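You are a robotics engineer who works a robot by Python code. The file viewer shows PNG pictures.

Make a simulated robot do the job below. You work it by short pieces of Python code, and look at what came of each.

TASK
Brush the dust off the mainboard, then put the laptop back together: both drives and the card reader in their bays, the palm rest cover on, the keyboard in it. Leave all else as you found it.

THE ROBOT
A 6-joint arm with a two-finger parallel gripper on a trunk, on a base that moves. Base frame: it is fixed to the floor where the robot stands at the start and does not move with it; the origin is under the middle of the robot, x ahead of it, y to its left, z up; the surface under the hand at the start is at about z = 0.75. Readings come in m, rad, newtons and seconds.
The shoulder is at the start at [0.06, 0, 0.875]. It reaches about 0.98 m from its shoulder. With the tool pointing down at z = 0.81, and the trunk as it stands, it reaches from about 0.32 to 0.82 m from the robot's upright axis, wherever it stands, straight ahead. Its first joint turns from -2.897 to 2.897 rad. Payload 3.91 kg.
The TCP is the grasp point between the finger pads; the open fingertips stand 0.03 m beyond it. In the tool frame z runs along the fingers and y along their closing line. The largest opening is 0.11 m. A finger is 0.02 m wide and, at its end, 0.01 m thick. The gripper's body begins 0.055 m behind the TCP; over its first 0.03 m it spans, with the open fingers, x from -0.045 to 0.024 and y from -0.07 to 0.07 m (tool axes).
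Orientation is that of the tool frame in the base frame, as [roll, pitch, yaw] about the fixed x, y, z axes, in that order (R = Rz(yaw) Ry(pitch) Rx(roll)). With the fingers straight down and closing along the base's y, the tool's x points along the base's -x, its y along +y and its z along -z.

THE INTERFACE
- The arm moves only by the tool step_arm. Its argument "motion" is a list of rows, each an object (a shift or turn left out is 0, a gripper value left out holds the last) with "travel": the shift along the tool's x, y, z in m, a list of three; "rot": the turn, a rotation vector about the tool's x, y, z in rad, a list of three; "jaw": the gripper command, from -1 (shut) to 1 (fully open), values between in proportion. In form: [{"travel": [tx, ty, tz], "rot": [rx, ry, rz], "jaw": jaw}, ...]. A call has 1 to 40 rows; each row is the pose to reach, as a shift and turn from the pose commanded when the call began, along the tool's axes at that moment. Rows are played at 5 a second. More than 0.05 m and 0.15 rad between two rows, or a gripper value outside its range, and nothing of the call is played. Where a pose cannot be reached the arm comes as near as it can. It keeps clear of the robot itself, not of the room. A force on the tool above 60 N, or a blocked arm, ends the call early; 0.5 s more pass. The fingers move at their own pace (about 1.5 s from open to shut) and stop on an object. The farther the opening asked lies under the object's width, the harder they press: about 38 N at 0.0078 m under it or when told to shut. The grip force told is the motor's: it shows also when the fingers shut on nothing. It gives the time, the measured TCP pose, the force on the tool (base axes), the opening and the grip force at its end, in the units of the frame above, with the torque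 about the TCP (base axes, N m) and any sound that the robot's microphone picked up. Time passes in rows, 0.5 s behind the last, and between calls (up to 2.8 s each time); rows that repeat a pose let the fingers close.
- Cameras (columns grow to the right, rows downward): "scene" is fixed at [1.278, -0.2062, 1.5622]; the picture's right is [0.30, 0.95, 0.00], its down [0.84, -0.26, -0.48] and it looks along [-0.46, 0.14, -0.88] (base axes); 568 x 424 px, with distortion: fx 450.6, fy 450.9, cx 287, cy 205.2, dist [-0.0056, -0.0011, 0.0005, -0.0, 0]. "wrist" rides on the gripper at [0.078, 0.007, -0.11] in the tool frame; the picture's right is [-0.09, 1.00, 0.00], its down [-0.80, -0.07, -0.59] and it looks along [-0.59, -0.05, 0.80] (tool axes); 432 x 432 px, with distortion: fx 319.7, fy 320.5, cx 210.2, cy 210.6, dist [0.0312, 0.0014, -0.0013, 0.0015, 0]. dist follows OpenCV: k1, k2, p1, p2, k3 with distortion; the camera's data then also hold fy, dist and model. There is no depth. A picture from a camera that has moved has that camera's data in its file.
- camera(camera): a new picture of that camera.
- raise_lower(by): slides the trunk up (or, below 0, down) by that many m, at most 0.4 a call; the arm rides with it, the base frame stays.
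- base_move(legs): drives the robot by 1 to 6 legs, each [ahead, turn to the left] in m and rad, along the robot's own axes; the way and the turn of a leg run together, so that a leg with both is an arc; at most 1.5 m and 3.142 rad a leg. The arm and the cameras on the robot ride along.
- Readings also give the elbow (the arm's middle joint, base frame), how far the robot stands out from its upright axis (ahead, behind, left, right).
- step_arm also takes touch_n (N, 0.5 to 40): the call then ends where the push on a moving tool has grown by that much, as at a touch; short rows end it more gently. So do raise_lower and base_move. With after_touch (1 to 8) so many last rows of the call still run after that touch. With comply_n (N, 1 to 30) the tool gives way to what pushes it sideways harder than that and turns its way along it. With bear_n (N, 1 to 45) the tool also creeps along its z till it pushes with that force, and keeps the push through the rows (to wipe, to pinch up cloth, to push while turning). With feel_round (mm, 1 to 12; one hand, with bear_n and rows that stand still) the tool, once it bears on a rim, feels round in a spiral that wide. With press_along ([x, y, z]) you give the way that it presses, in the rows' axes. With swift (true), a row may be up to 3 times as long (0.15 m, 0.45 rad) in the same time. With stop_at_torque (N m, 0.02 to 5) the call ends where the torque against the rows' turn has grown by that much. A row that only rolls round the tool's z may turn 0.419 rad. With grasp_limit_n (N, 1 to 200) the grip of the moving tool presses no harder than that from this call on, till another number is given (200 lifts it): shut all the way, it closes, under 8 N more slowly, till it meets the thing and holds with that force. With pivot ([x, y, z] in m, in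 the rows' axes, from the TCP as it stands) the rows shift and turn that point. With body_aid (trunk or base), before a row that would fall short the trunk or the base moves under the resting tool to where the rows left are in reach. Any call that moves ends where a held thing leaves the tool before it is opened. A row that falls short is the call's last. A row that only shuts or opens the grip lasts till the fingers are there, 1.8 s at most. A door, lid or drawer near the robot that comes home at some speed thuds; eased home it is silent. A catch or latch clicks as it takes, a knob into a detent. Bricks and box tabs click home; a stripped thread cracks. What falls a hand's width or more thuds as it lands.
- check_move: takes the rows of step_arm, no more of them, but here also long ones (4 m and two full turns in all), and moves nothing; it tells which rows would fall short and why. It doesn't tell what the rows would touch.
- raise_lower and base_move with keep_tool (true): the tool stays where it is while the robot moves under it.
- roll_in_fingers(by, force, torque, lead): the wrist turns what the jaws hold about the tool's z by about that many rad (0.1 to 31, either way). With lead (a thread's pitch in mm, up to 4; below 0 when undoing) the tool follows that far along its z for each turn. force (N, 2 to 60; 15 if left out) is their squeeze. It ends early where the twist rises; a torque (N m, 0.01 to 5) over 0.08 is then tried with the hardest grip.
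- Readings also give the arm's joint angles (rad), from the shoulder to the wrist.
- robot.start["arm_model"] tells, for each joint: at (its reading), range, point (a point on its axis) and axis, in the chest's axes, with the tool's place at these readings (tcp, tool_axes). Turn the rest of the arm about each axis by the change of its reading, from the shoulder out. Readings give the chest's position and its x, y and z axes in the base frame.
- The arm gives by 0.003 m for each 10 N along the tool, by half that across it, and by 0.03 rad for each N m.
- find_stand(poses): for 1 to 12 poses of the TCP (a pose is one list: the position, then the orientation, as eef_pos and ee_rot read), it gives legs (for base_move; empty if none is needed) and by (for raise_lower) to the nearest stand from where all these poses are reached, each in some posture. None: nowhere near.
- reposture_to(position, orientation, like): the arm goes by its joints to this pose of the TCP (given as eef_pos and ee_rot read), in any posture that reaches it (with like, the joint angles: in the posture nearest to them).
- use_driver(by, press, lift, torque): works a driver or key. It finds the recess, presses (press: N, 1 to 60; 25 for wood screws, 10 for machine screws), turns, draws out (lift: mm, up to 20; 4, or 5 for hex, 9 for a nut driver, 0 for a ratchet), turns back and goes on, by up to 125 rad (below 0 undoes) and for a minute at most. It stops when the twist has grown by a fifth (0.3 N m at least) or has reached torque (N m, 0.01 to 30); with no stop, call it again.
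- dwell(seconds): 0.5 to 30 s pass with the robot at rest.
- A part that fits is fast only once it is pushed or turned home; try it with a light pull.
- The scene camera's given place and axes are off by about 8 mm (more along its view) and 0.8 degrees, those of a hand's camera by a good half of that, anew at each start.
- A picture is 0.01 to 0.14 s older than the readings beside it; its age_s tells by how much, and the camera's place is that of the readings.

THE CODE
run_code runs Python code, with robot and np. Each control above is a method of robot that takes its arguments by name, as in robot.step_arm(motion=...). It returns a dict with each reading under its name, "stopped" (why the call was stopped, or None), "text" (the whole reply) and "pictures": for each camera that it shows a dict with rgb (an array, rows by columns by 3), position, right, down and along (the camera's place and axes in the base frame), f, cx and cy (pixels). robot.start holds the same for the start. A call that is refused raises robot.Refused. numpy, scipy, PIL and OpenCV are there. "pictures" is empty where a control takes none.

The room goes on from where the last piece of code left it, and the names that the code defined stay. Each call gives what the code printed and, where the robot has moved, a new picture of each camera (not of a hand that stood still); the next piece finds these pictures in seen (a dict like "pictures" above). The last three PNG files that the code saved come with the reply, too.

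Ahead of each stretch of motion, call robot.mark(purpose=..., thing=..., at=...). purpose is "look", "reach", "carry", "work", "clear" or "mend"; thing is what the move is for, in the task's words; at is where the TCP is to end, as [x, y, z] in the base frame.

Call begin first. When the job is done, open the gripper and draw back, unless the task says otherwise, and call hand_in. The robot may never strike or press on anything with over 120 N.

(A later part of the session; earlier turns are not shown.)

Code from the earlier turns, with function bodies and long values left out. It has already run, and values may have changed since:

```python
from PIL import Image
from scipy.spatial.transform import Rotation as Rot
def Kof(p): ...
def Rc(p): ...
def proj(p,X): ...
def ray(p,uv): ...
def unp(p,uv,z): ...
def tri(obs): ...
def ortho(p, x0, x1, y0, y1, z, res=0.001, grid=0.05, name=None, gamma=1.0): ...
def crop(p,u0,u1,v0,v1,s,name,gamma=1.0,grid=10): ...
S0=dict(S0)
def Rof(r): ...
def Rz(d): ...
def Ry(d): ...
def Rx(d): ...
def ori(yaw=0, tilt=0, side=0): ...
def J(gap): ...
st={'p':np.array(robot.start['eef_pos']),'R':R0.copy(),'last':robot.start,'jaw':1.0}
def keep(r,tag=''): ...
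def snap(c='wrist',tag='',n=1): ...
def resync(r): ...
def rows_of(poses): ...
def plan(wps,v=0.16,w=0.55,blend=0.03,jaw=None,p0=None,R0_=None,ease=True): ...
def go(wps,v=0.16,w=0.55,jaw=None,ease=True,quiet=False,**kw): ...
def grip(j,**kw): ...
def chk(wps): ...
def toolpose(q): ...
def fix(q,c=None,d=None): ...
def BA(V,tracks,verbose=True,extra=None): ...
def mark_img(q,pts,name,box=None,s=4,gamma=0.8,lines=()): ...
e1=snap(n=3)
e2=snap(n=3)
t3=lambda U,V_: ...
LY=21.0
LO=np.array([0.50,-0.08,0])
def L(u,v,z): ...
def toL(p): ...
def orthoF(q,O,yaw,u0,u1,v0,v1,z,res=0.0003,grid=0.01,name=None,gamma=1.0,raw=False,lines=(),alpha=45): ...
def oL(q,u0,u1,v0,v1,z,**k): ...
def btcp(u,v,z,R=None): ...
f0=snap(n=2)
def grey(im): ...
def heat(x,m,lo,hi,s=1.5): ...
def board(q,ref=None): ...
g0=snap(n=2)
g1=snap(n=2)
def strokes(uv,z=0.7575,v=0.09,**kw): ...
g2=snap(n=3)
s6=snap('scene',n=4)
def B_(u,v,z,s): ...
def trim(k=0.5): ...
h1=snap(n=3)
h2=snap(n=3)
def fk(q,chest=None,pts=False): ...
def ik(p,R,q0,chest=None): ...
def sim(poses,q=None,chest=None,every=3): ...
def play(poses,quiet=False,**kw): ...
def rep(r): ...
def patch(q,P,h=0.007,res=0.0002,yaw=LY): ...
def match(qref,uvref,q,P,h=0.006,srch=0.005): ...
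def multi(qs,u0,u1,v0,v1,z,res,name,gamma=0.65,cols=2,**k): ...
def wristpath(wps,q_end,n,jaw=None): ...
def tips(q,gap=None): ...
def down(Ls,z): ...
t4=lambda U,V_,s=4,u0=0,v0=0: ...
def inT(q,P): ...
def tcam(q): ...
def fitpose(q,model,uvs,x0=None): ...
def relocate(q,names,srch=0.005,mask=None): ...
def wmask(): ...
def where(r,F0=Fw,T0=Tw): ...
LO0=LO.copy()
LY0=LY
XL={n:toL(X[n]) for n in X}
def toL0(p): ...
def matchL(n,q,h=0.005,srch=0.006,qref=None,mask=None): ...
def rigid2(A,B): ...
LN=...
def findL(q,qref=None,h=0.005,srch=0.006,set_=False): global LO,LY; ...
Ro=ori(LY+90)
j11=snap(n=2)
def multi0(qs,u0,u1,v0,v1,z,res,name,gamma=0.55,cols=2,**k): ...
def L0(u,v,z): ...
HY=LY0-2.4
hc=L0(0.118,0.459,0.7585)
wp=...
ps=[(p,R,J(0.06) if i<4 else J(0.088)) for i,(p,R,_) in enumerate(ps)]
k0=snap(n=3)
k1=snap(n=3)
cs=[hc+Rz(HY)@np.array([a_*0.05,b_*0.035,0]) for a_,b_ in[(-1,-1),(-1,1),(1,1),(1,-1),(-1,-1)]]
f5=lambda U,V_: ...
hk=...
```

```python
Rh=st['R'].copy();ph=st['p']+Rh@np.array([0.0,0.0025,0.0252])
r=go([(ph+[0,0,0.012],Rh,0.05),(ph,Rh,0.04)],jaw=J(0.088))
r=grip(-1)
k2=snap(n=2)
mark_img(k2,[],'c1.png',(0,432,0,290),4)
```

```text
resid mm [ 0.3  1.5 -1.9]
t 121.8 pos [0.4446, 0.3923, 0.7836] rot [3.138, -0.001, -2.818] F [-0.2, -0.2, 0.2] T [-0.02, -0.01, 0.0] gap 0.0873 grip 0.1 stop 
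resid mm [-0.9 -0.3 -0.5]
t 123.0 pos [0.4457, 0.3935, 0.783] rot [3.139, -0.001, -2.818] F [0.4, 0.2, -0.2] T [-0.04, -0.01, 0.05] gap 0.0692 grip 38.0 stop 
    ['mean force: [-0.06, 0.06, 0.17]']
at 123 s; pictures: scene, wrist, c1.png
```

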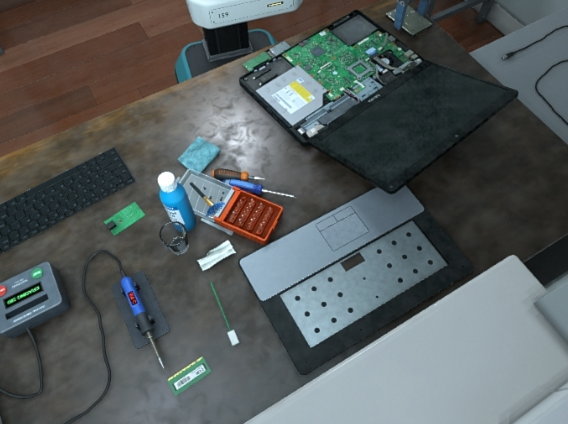

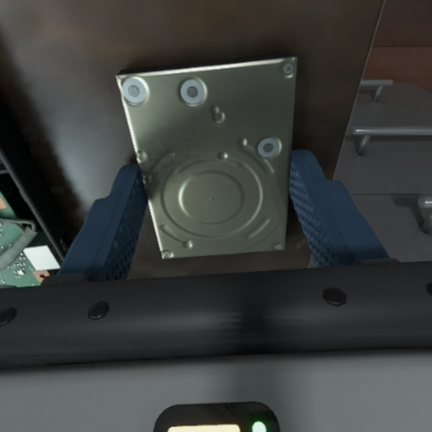

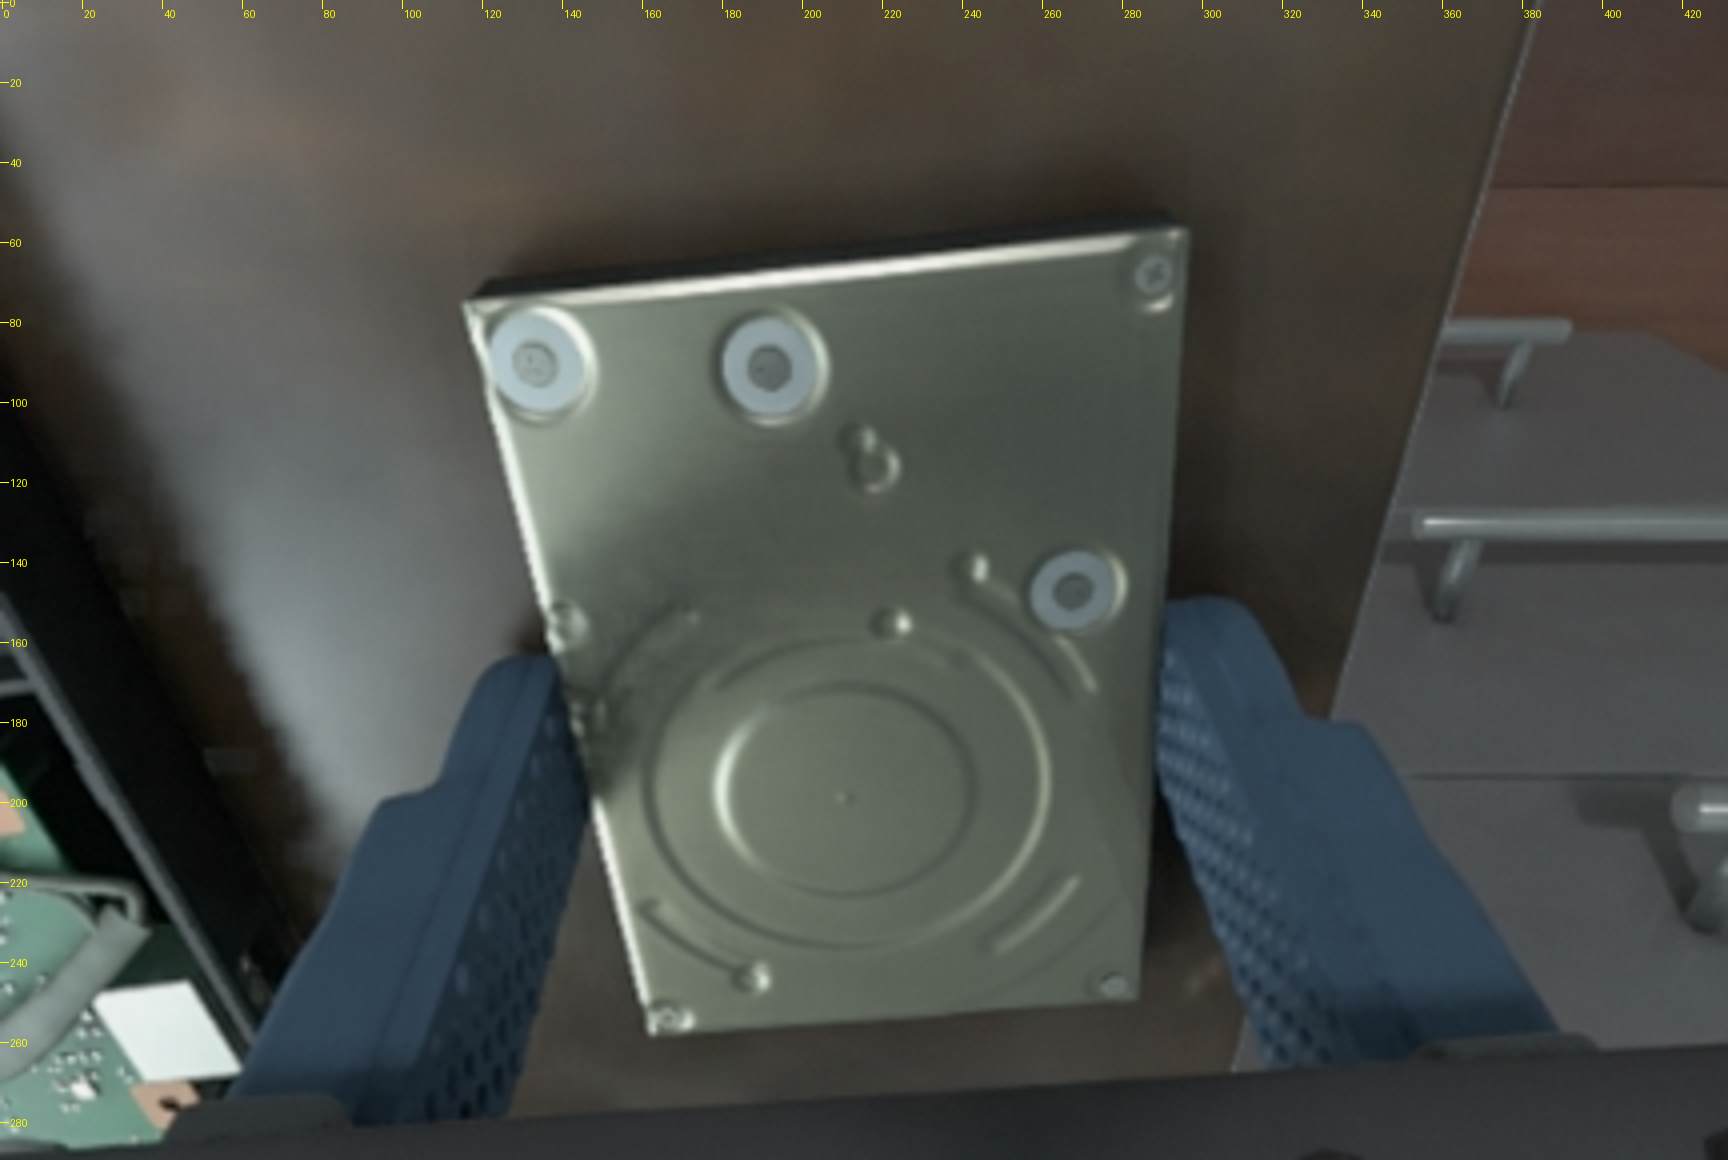

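```python
cu=[t4(463,302),t4(1189,227),t4(1139,998),t4(650,1036)]
for z in(0.023,0.025,0.027):
    C_=np.array([unp(tcam(k2),uv,z) for uv in cu]);print(z,np.round(np.linalg.norm(C_-np.roll(C_,1,0),axis=1)*1000,1),np.round(C_.mean(0)*1000,1),np.degrees(np.arctan2(*(C_[0]+C_[1]-C_[2]-C_[3])[1::-1])))
HT=np.array([unp(tcam(k2),uv,0.025) for uv in cu])
robot.mark(purpose='carry',thing='hard drive',at=L(0.0596,0.3247,0.797).tolist())
Rh=ori(LY-90+0.1)
r=go([(ph+[0,0,0.04],st['R'],0.08),(L(0.09,0.39,0.835),ori(-20),0.1),(L(0.0596,0.3247,0.822),Rh,0.1),(L(0.0596,0.3247,0.807),Rh,0.05)],w=0.65,jaw=-1)
k3=snap(n=3);s19=snap('scene',n=3)
res_=findL(k3)
mark_img(k3,[L(*XL[n]) for n in LN],'c1.png',(0,432,0,290),4,gamma=0.65)
```

```text
0.023 [98.4 68.5 97.6 68.7] [ 1.5  0.1 23. ] -0.13063227871930408
0.025 [99.9 69.6 99.1 69.8] [ 0.3  0.  25. ] -0.1306322787193001
0.027 [101.5  70.6 100.6  70.8] [-0.9 -0.1 27. ] -0.1306322787193042
resid mm [-0.2  1.8  1.4]
t 127.0 pos [0.4418, 0.2394, 0.8056] rot [-3.141, 0.003, 1.96] F [0.2, -0.3, -1.7] T [0.04, -0.01, 0.02] gap 0.0692 grip 37.6 stop 
['h9', 'blue', 'wc3'] O [ 0.507  -0.0824  0.    ] yaw 21.9 max err mm 0.3 mean shift in L [-0.3 -0.3 -0. ]
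at 127 s; pictures: scene, wrist, c1.png
```

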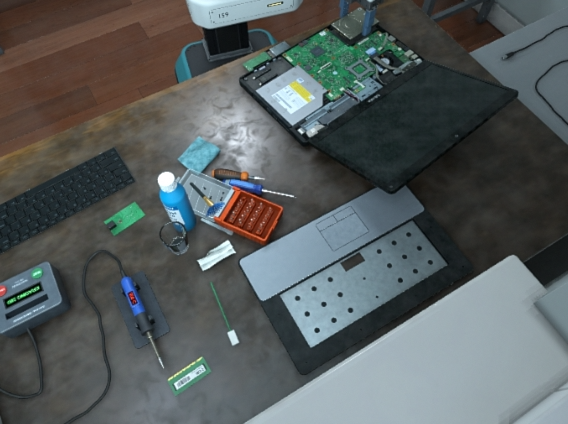

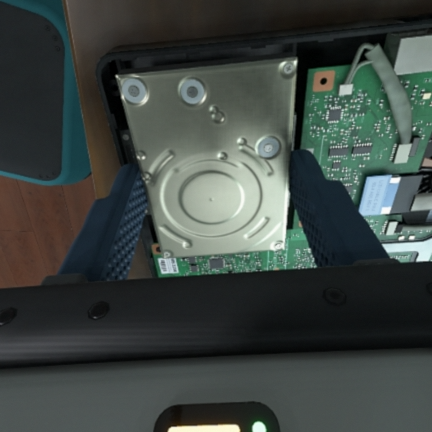

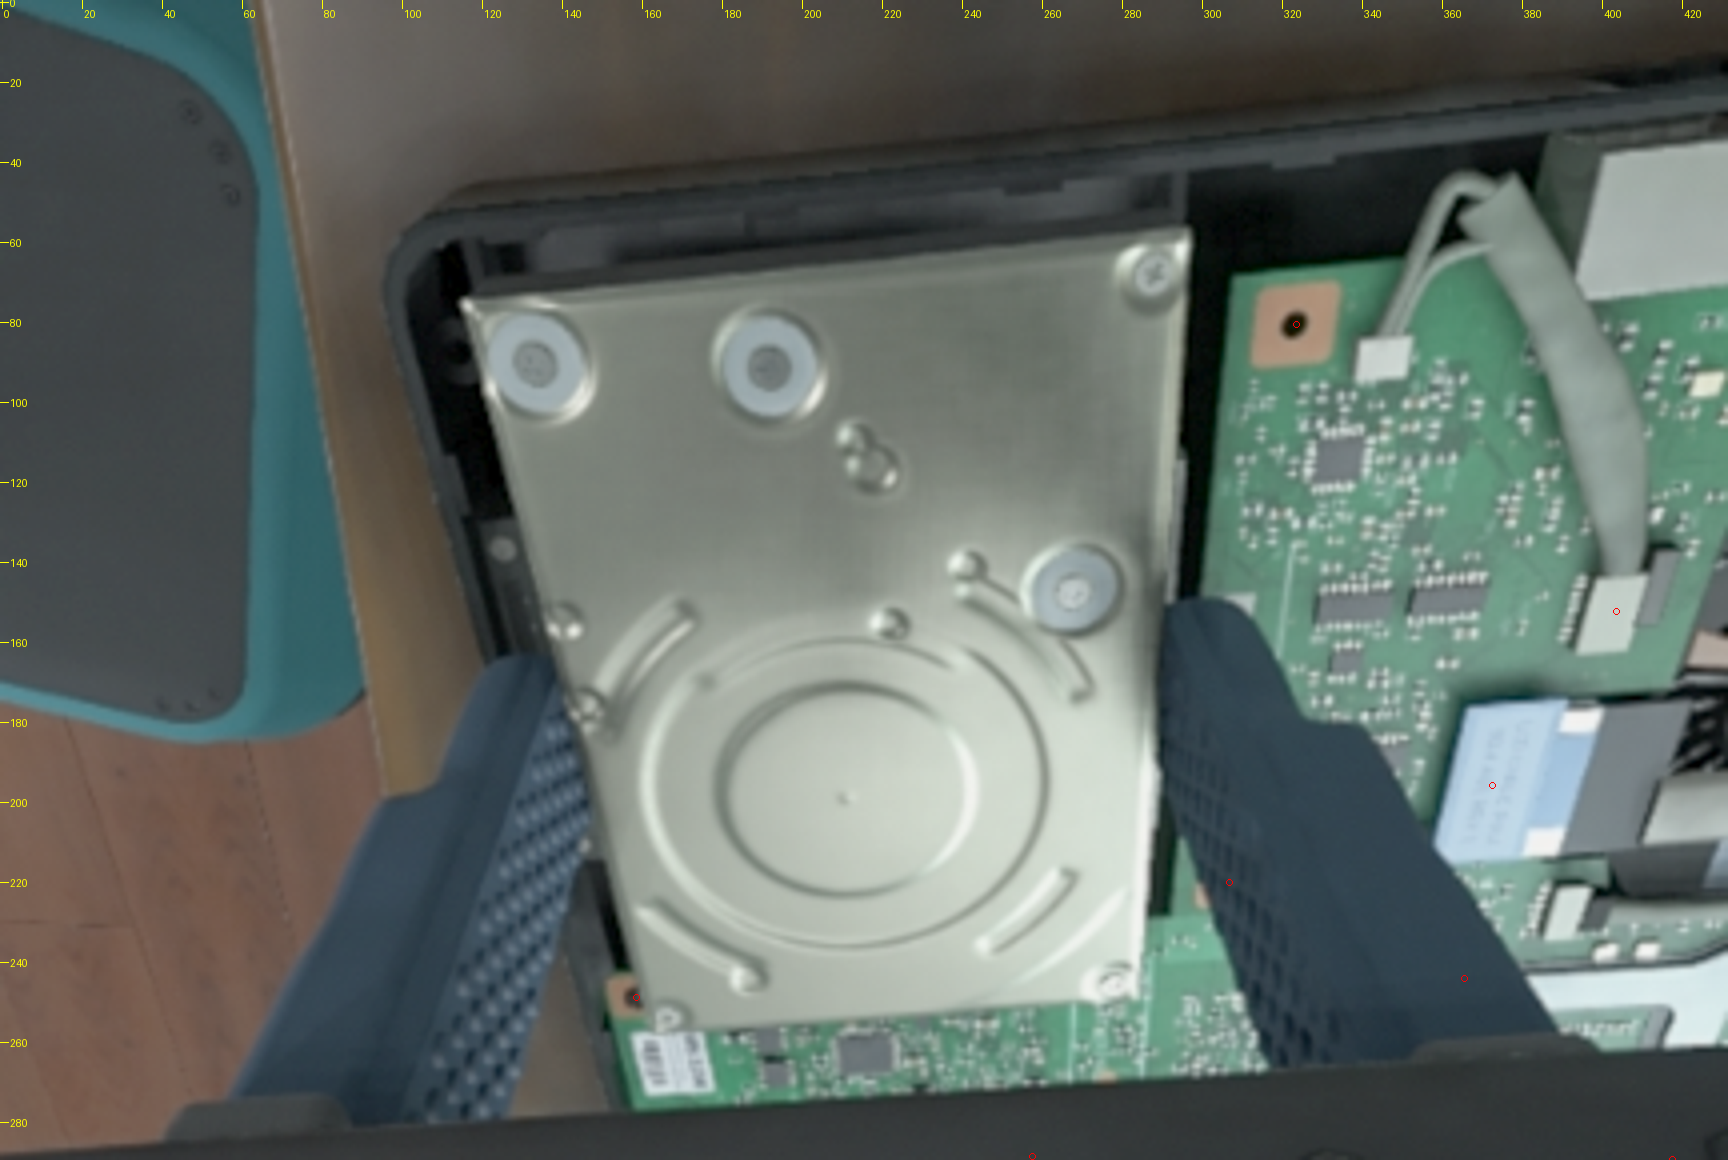

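```python
O_,y_=LO+Rz(LY)@np.array([-0.0004,-0.0003,0]),LY
tp,tR=toolpose(k3)
cur=np.array([Rz(y_).T@(tp+tR@p-O_) for p in HT]);print(np.round(cur*1000,1),cur.mean(0))
d_=np.array([0.0596,0.3247,0])-cur.mean(0);d_[2]=0;print(d_)
p_=st['p']+Rz(LY)@d_;Rh=st['R'].copy()
r=go([(p_+[0,0,-0.003],Rh,0.015),(p_+[0,0,-0.015],Rh,0.015)],ease=False,jaw=-1,touch_n=4)
print(toL(r['eef_pos']))
k4=snap(n=2)
mark_img(k4,[L(*XL[n]) for n in LN],'c1.png',(0,432,0,290),4,gamma=0.6)
```

```text
[[ 25.5 373.7 780.3]
 [ 95.  374.  780.4]
 [ 95.5 274.9 780.5]
 [ 25.8 273.7 780.5]] [0.06045256 0.32406742 0.78041122]
[-0.00085256  0.00063258  0.        ]
t 128.8 pos [0.4412, 0.2398, 0.7967] rot [-3.141, 0.003, 1.96] F [-0.4, 0.2, -0.9] T [0.0, 0.03, 0.01] gap 0.0692 grip 37.6 stop stopped in row 6: the force on the tool changed by as much a
[0.05870954 0.32349945 0.7967    ]
at 129 s; pictures: scene, wrist, c1.png
```

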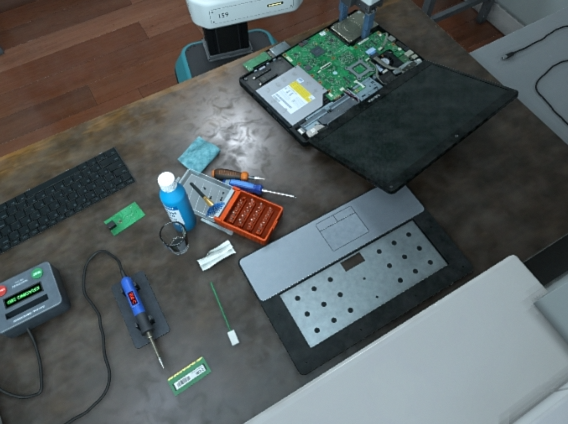

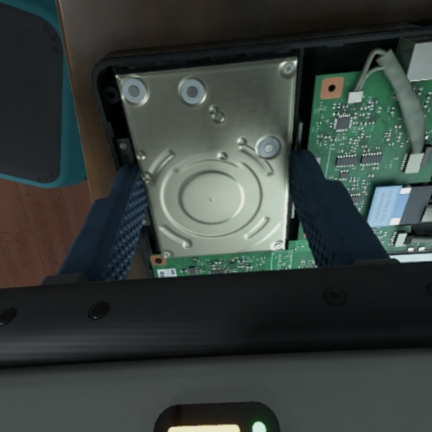

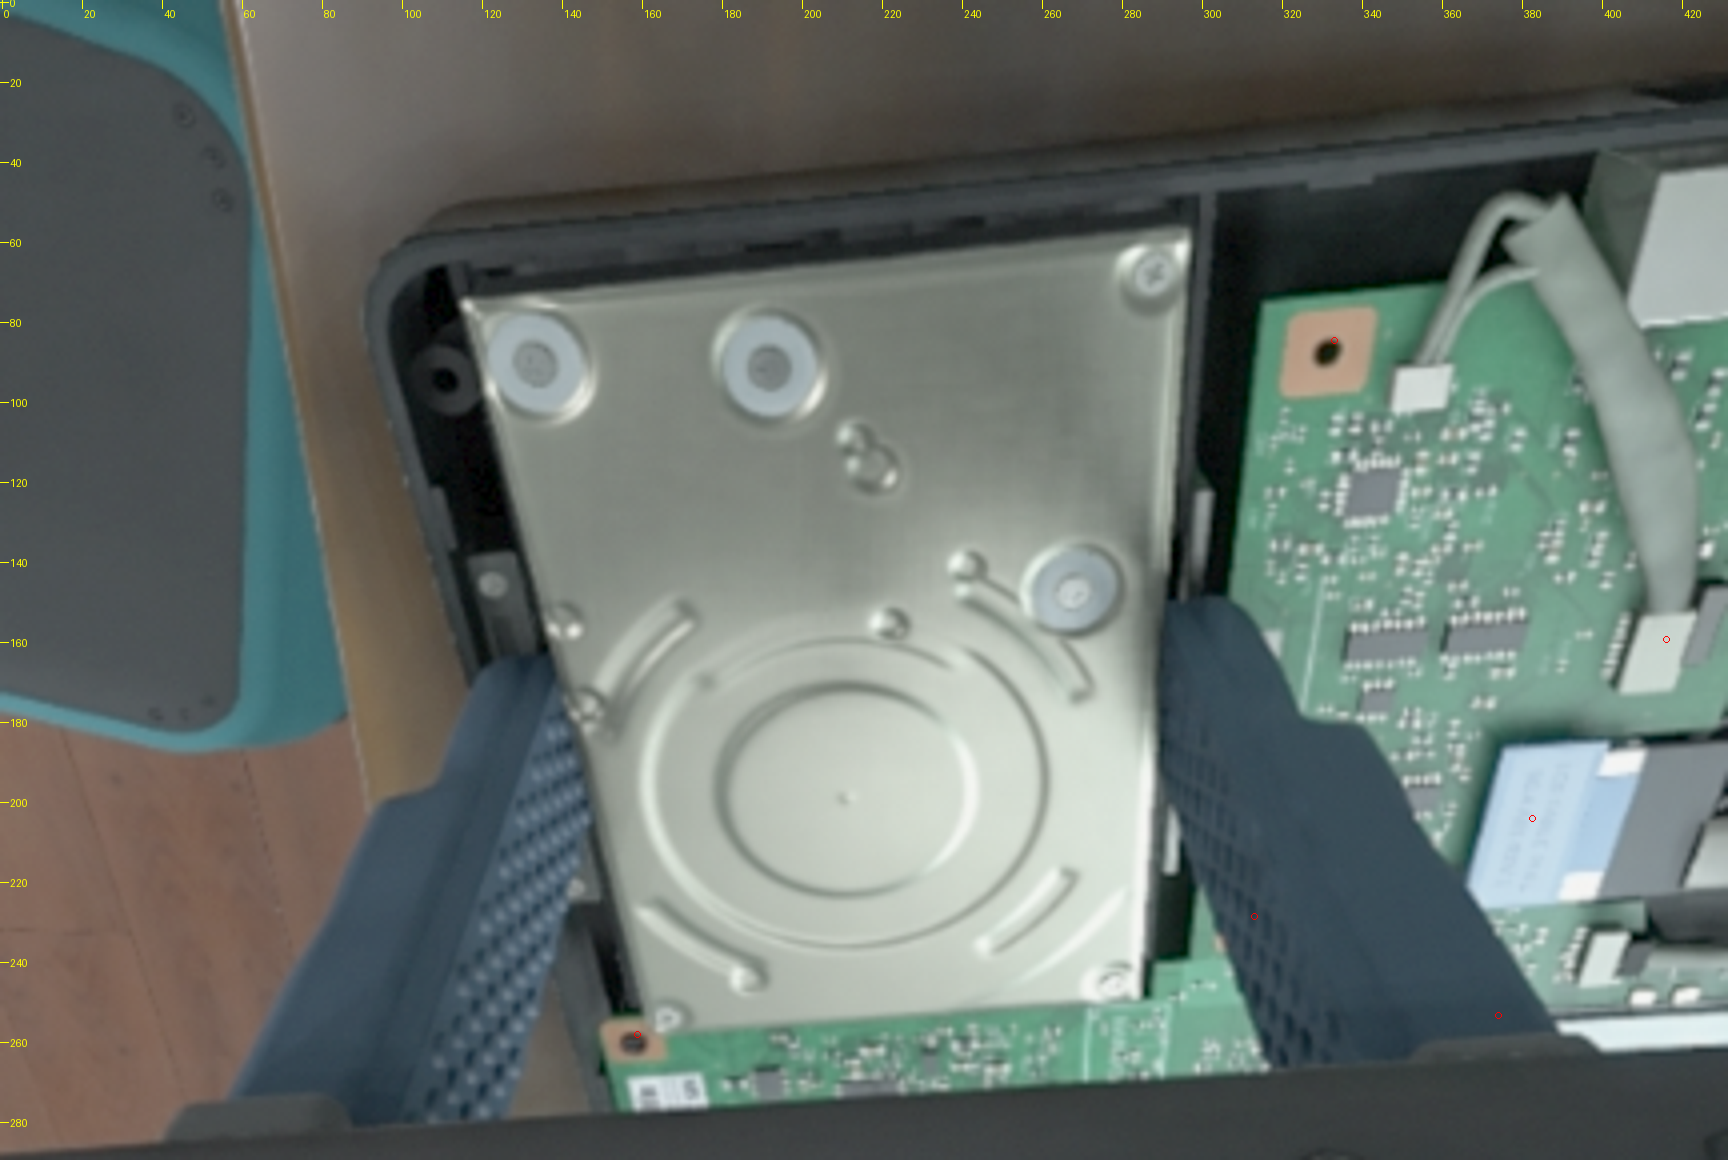

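```python
robot.mark(purpose='clear',thing='hard drive',at=(st['p']+[0,0,0.03]).tolist())
p_=st['p']+[0,0,0.0004]
r=play([(p_,st['R'],J(0.078))]*2)
r=go([(p_+[0,0,0.028],Rh,0.07)],jaw=J(0.078))
k5=snap(n=3);s20=snap('scene',n=3)
findL(k5)
mark_img(k5,[L(*XL[n]) for n in LN],'c1.png',(0,432,0,290),4,gamma=0.6)
oL(s20,-0.05,0.15,-0.02,0.40,0.7655,res=0.00026,name='c0.png',gamma=0.7)
```

```text
resid mm [-1.4 -1.3 -0.2]
t 129.7 pos [0.4426, 0.2411, 0.7973] rot [3.134, 0.005, 1.964] F [5.6, -2.0, 0.1] T [-0.04, -0.14, 0.09] gap 0.0774 grip 0.1 stop 
resid mm [ 0.9 -2.   0.7]
t 130.9 pos [0.4403, 0.2418, 0.8244] rot [3.138, 0.003, 1.96] F [-0.2, 0.2, -0.3] T [-0.01, -0.03, -0.01] gap 0.0782 grip 0.2 stop 
['h7', 'h8', 'h9', 'wc3'] O [ 0.5072 -0.0826  0.    ] yaw 22.39 max err mm 0.7 mean shift in L [-3.   0.4 -0. ]
at 131 s; pictures: scene, wrist, c1.png, c0.png
```

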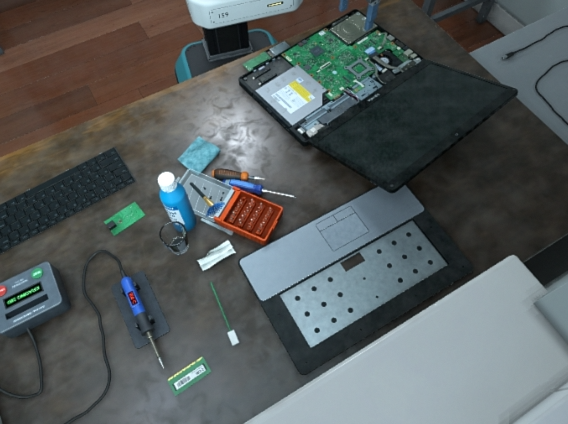

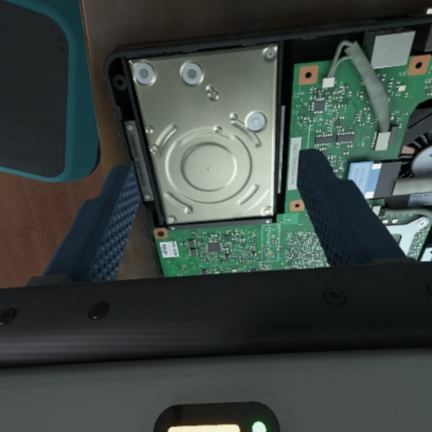

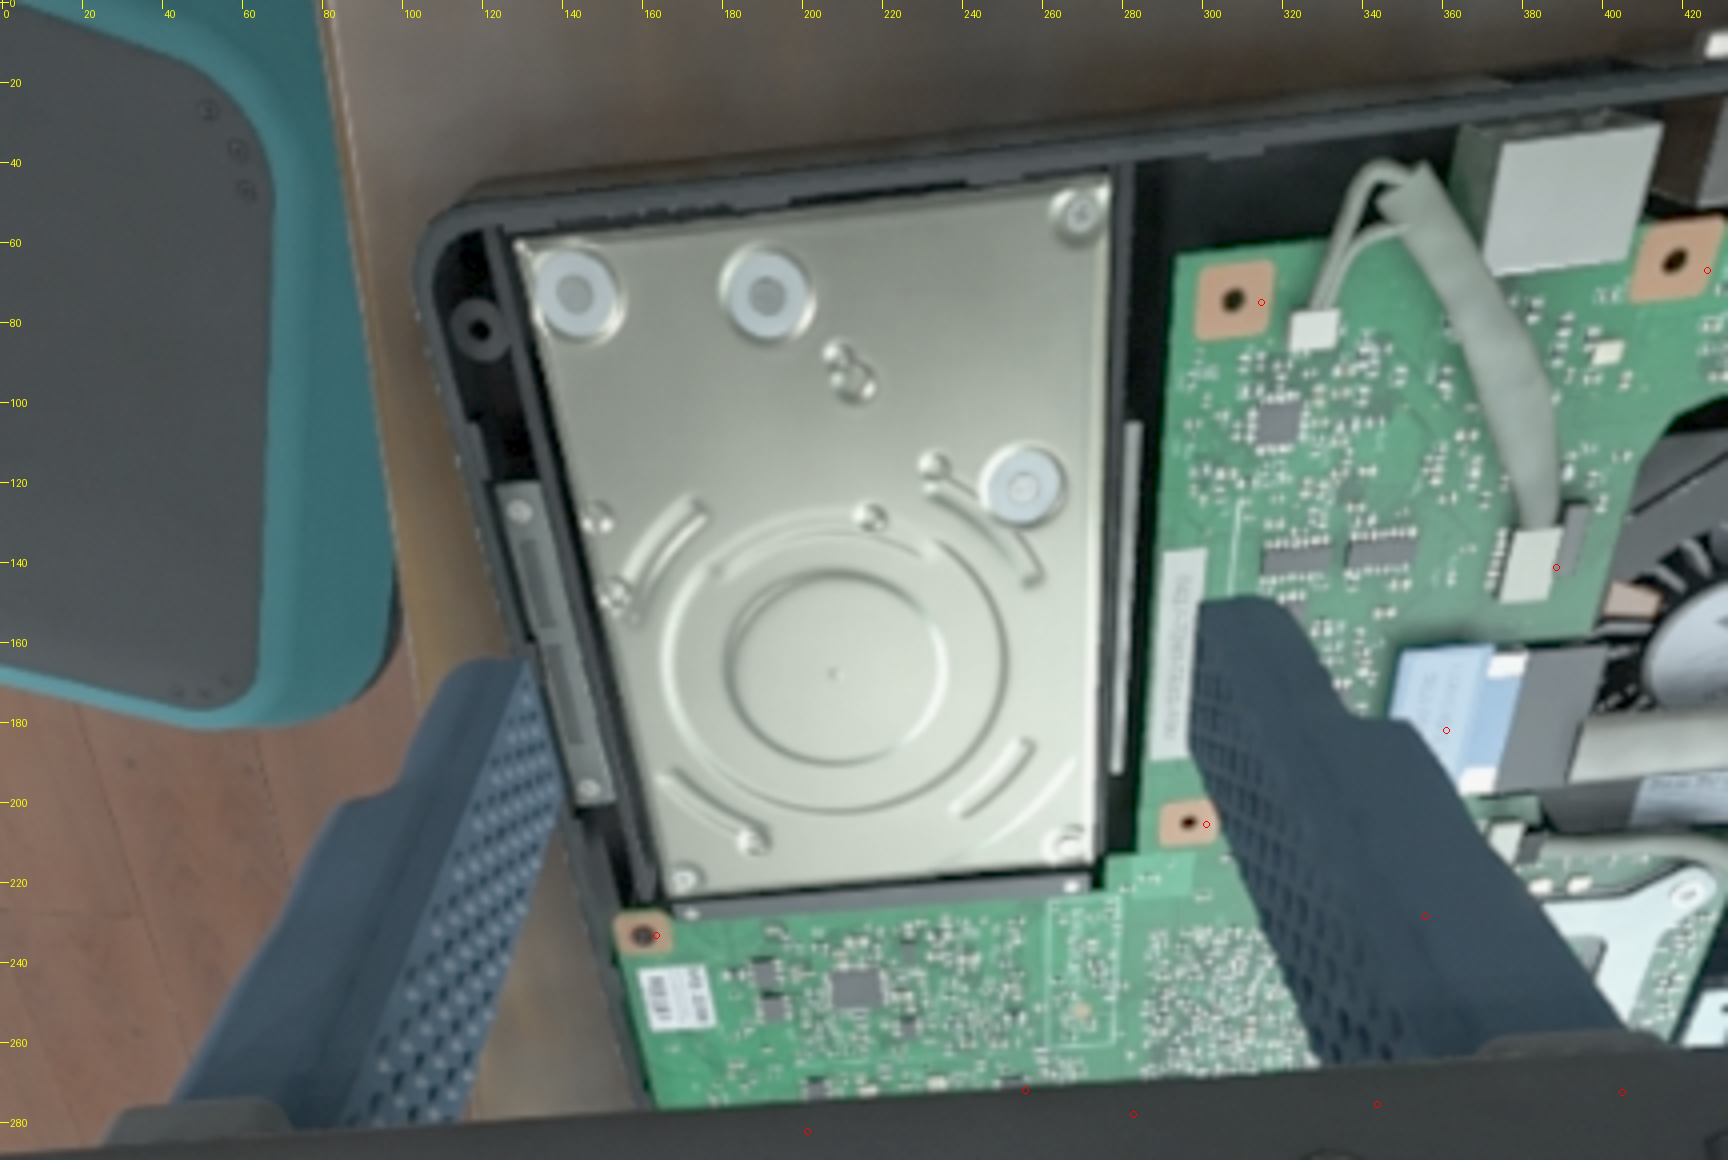

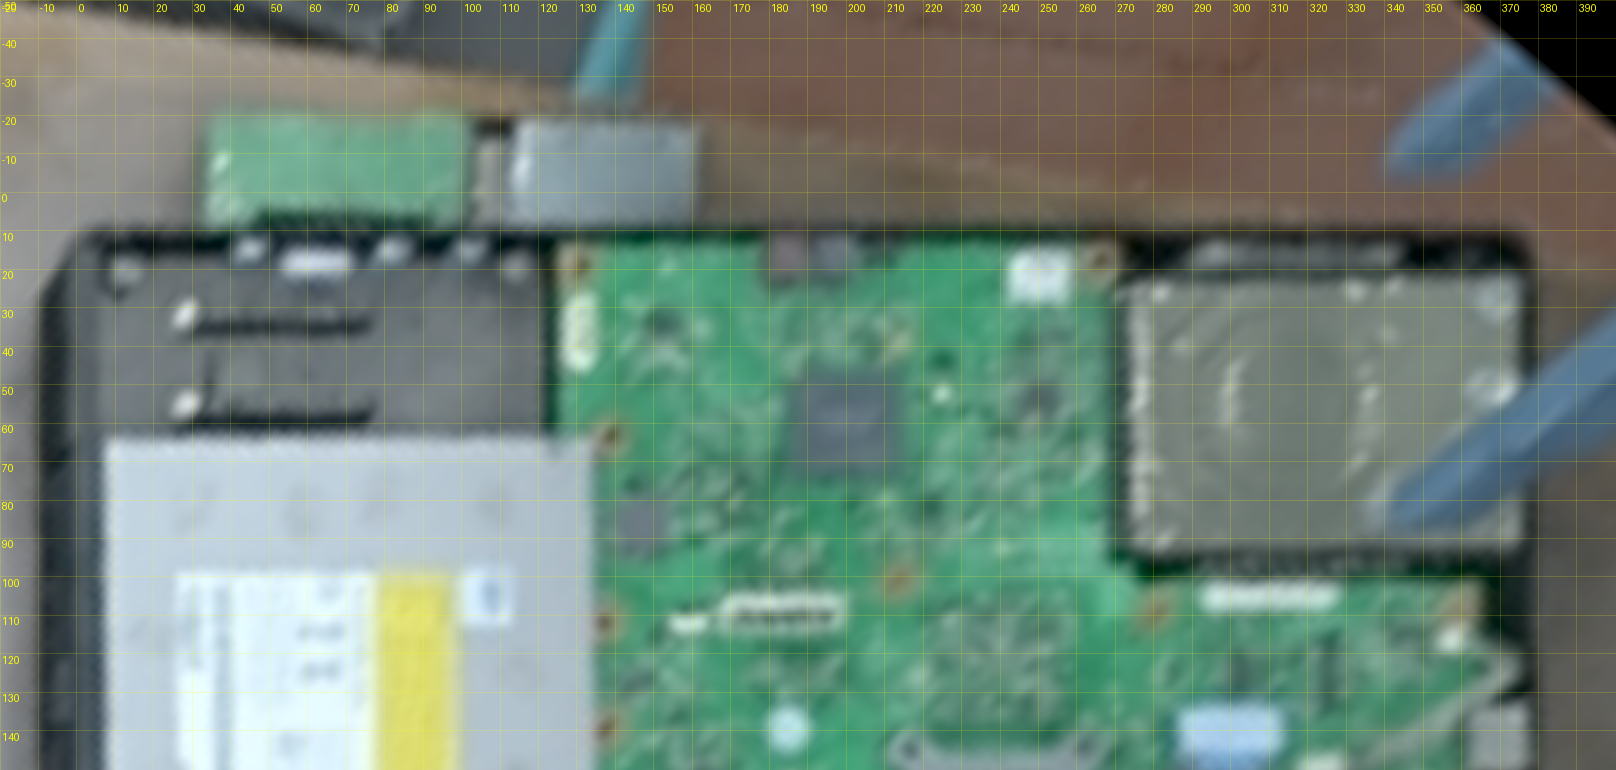

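```python
findL(s20,qref=s6,h=0.009,srch=0.008,set_=True)
x,e=fitpose(k5,HT,[t4(514,241),t4(1110,174),t4(1095,861),t4(668,898)]);tp,tR=toolpose(k5)
print(np.round([toL(tp+tR@(Rot.from_rotvec(x[3:]).apply(p)+x[:3]))*1000 for p in HT],1),e)
multi0([g0,g1,e1,e2],-0.035,0.03,0.02,0.18,0.754,0.0002,'c0.png',gamma=0.7,alpha=25)
multi0([g1,e1,f0,j11],0.005,0.075,-0.01,0.15,0.763,0.0002,'c1.png',gamma=0.6,alpha=25)
for v in(0.03,0.07,0.16): print('front wall in L0',np.round(toL0(L(0.0103,v,0.76))*1000,1))
```

```text
['h1', 'h6', 'h7', 'h8', 'h9', 'h10', 'osq', 'ch2', 'ch3', 'circ', 'cpu1', 'cpu2', 'cpu3', 'post1', 'post2', 'p1', 'blue', 'wc', 'wc2', 'wc3', 'fanw'] O [ 0.5084 -0.0829  0.    ] yaw 22.53 max err mm 0.7 mean shift in L [-2.1  0.  -0. ]
[[ 25.3 374.7 764.9]
 [ 94.9 375.3 765.7]
 [ 95.8 276.2 765.4]
 [ 26.  274.7 764.6]] [ 0.   0.1  0.1 -0.1 -0.2  0.1  0.2 -0. ]
front wall in L0 [ 16.3  24.6 760. ]
front wall in L0 [ 15.3  64.6 760. ]
front wall in L0 [ 12.9 154.5 760. ]
at 131 s; pictures: c0.png, c1.png
```

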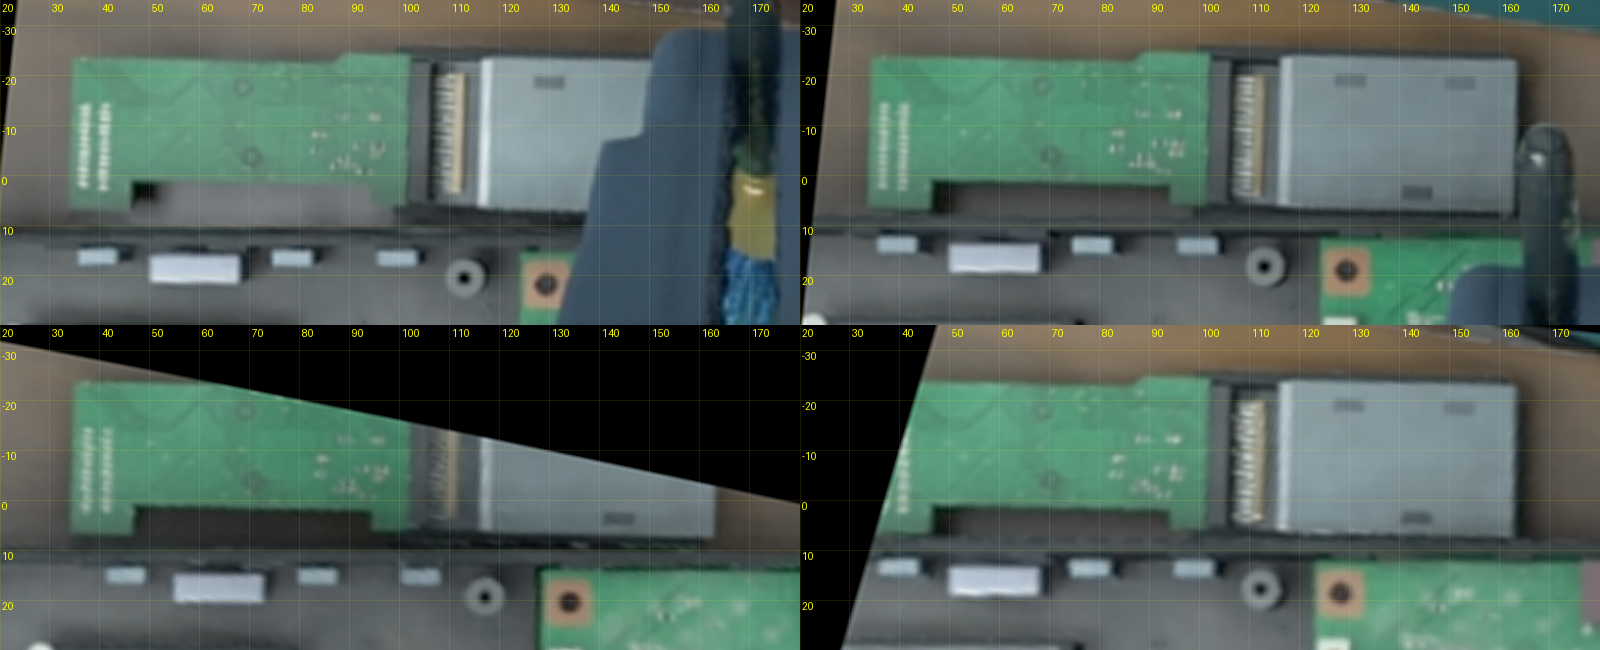

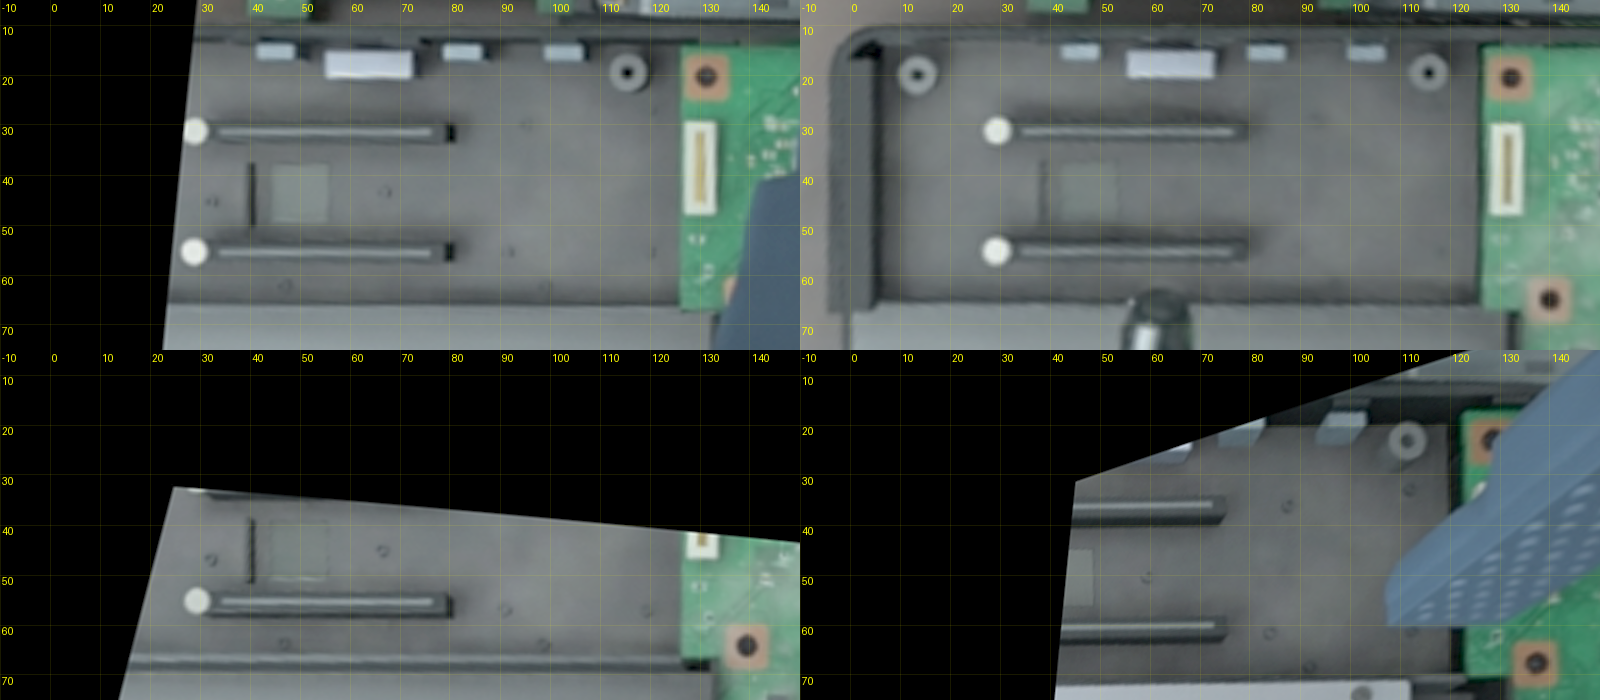

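```python
CY=LY0-0.35
Rcr=ori(CY-90);pc=L0(-0.0118,0.076,0.7805)
robot.mark(purpose='reach',thing='card reader',at=pc.tolist())
r=go([(L(0.04,0.26,0.835),Rcr,0.15),(pc+[0,0,0.045]+Rz(LY)@[0,0.02,0],Rcr,0.15),(pc+[0,0,0.024],Rcr,0.06)],jaw=J(0.030))
m0=snap(n=3)
findL(m0)
mark_img(m0,[L(*XL[n]) for n in LN],'c1.png',(0,432,0,290),4,gamma=0.6,lines=down(tips(m0),0.7545))
tp,tR=toolpose(m0)
orthoF(m0,tp,CY,-0.05,0.05,-0.06,0.09,0.7545,res=0.00012,name='c0.png',gamma=0.6,alpha=25,grid=0.005)
```

```text
resid mm [-0.1  0.3  1.4]
t 134.0 pos [0.4618, -0.0136, 0.8031] rot [3.138, -0.004, 1.936] F [0.4, -0.2, -0.7] T [-0.01, -0.04, 0.01] gap 0.0299 grip 0.0 stop 
['h1', 'post2', 'p2'] O [ 0.5086 -0.0838  0.    ] yaw 22.43 max err mm 0.1 mean shift in L [-0. -1.  0.]
at 134 s; pictures: scene, wrist, c1.png, c0.png
```

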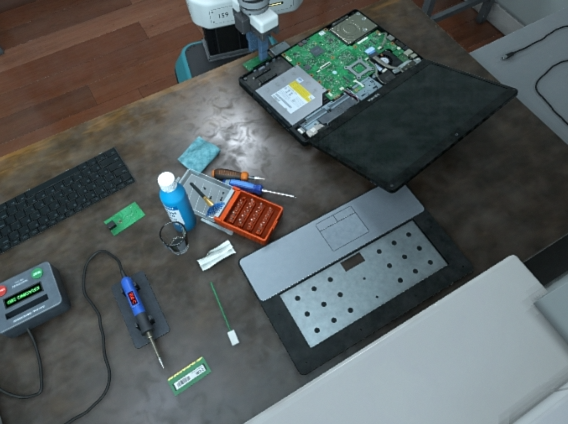

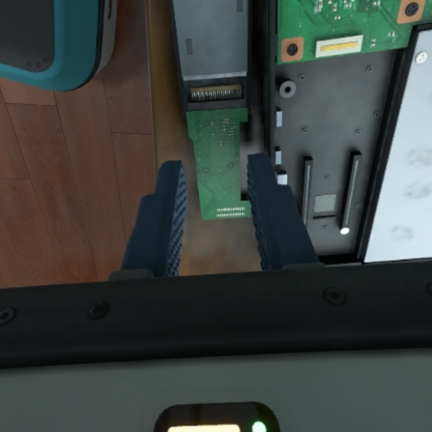

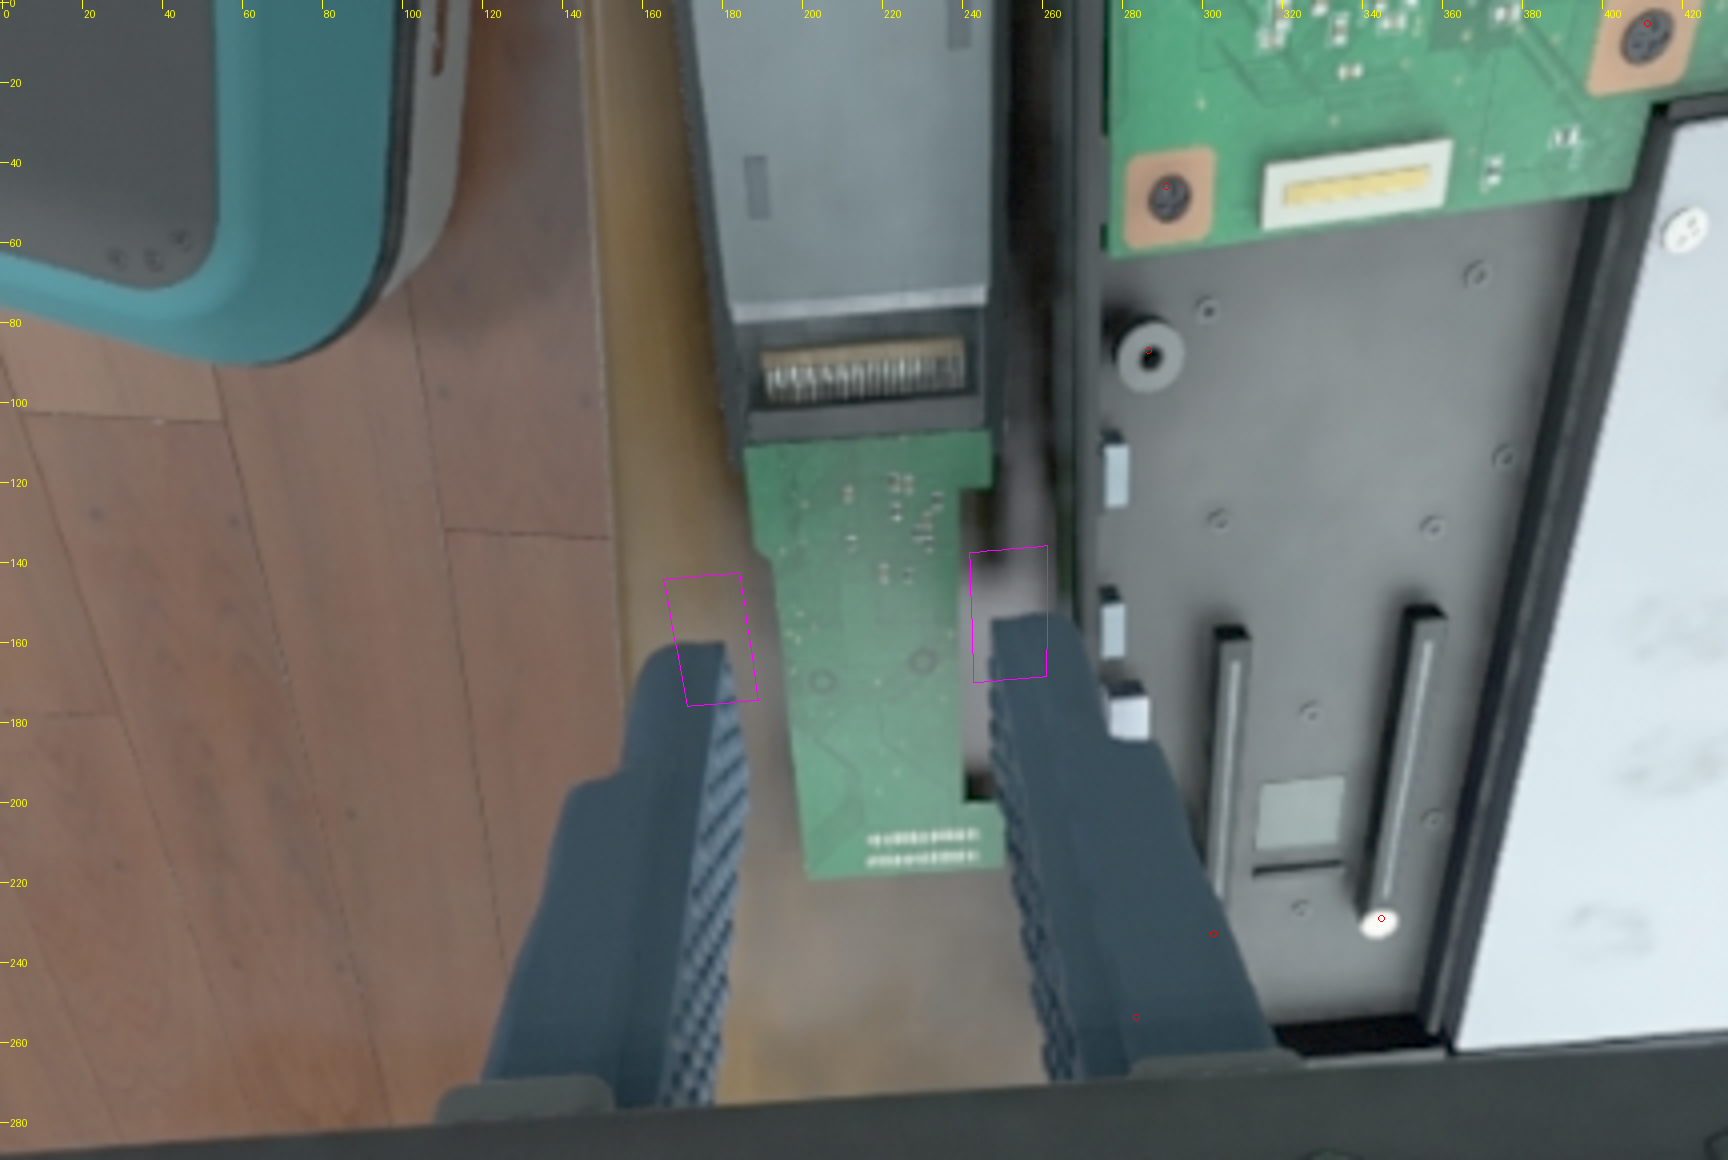

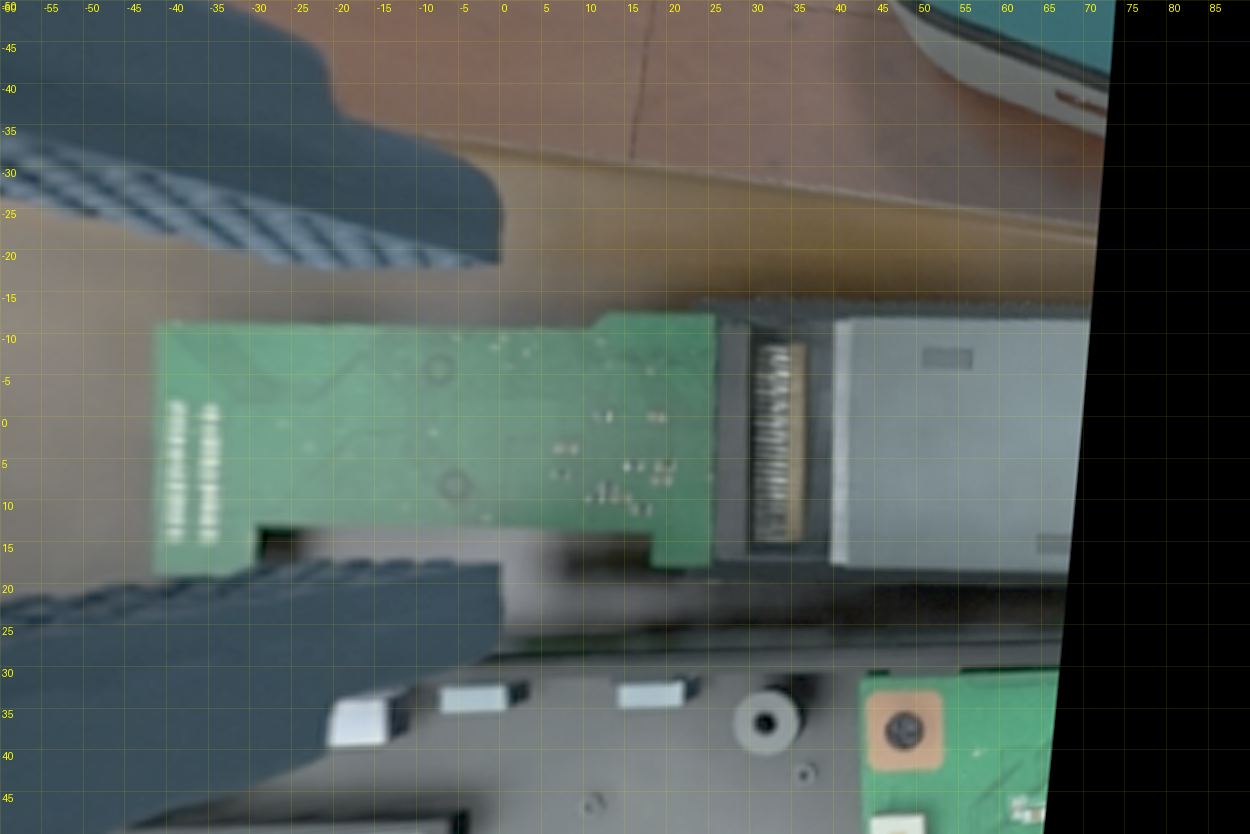

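```python
p_=st['p'].copy();p_[2]=0.7803;p_+=Rz(CY)@np.array([-0.0002,-0.001,0])
r=go([(p_,Rcr)],v=0.025,ease=False,jaw=J(0.030),touch_n=4)
print(toL0(r['eef_pos']))
if r['eef_pos'][2]<0.7825:
    r=grip(-1)
m1=snap(n=3);s21=snap('scene',n=3)
mark_img(m1,[],'c1.png',(0,432,0,290),4,gamma=0.6)
```

```text
resid mm [0.  0.6 0.5]
t 135.4 pos [0.4619, -0.015, 0.7798] rot [3.138, -0.004, 1.936] F [-0.1, 0.3, 1.0] T [0.0, 0.02, 0.03] gap 0.0298 grip 0.1 stop 
[-0.0122755   0.07433655  0.7798    ]
resid mm [ 0.5 -2.5  0. ]
t 136.3 pos [0.4614, -0.0121, 0.7801] rot [3.139, -0.005, 1.928] F [-0.3, -0.4, -0.5] T [-0.03, -0.01, 0.01] gap 0.0226 grip 37.6 stop 
    ['mean force: [0.16, -0.14, 0.88]']
at 136 s; pictures: scene, wrist, c1.png
```

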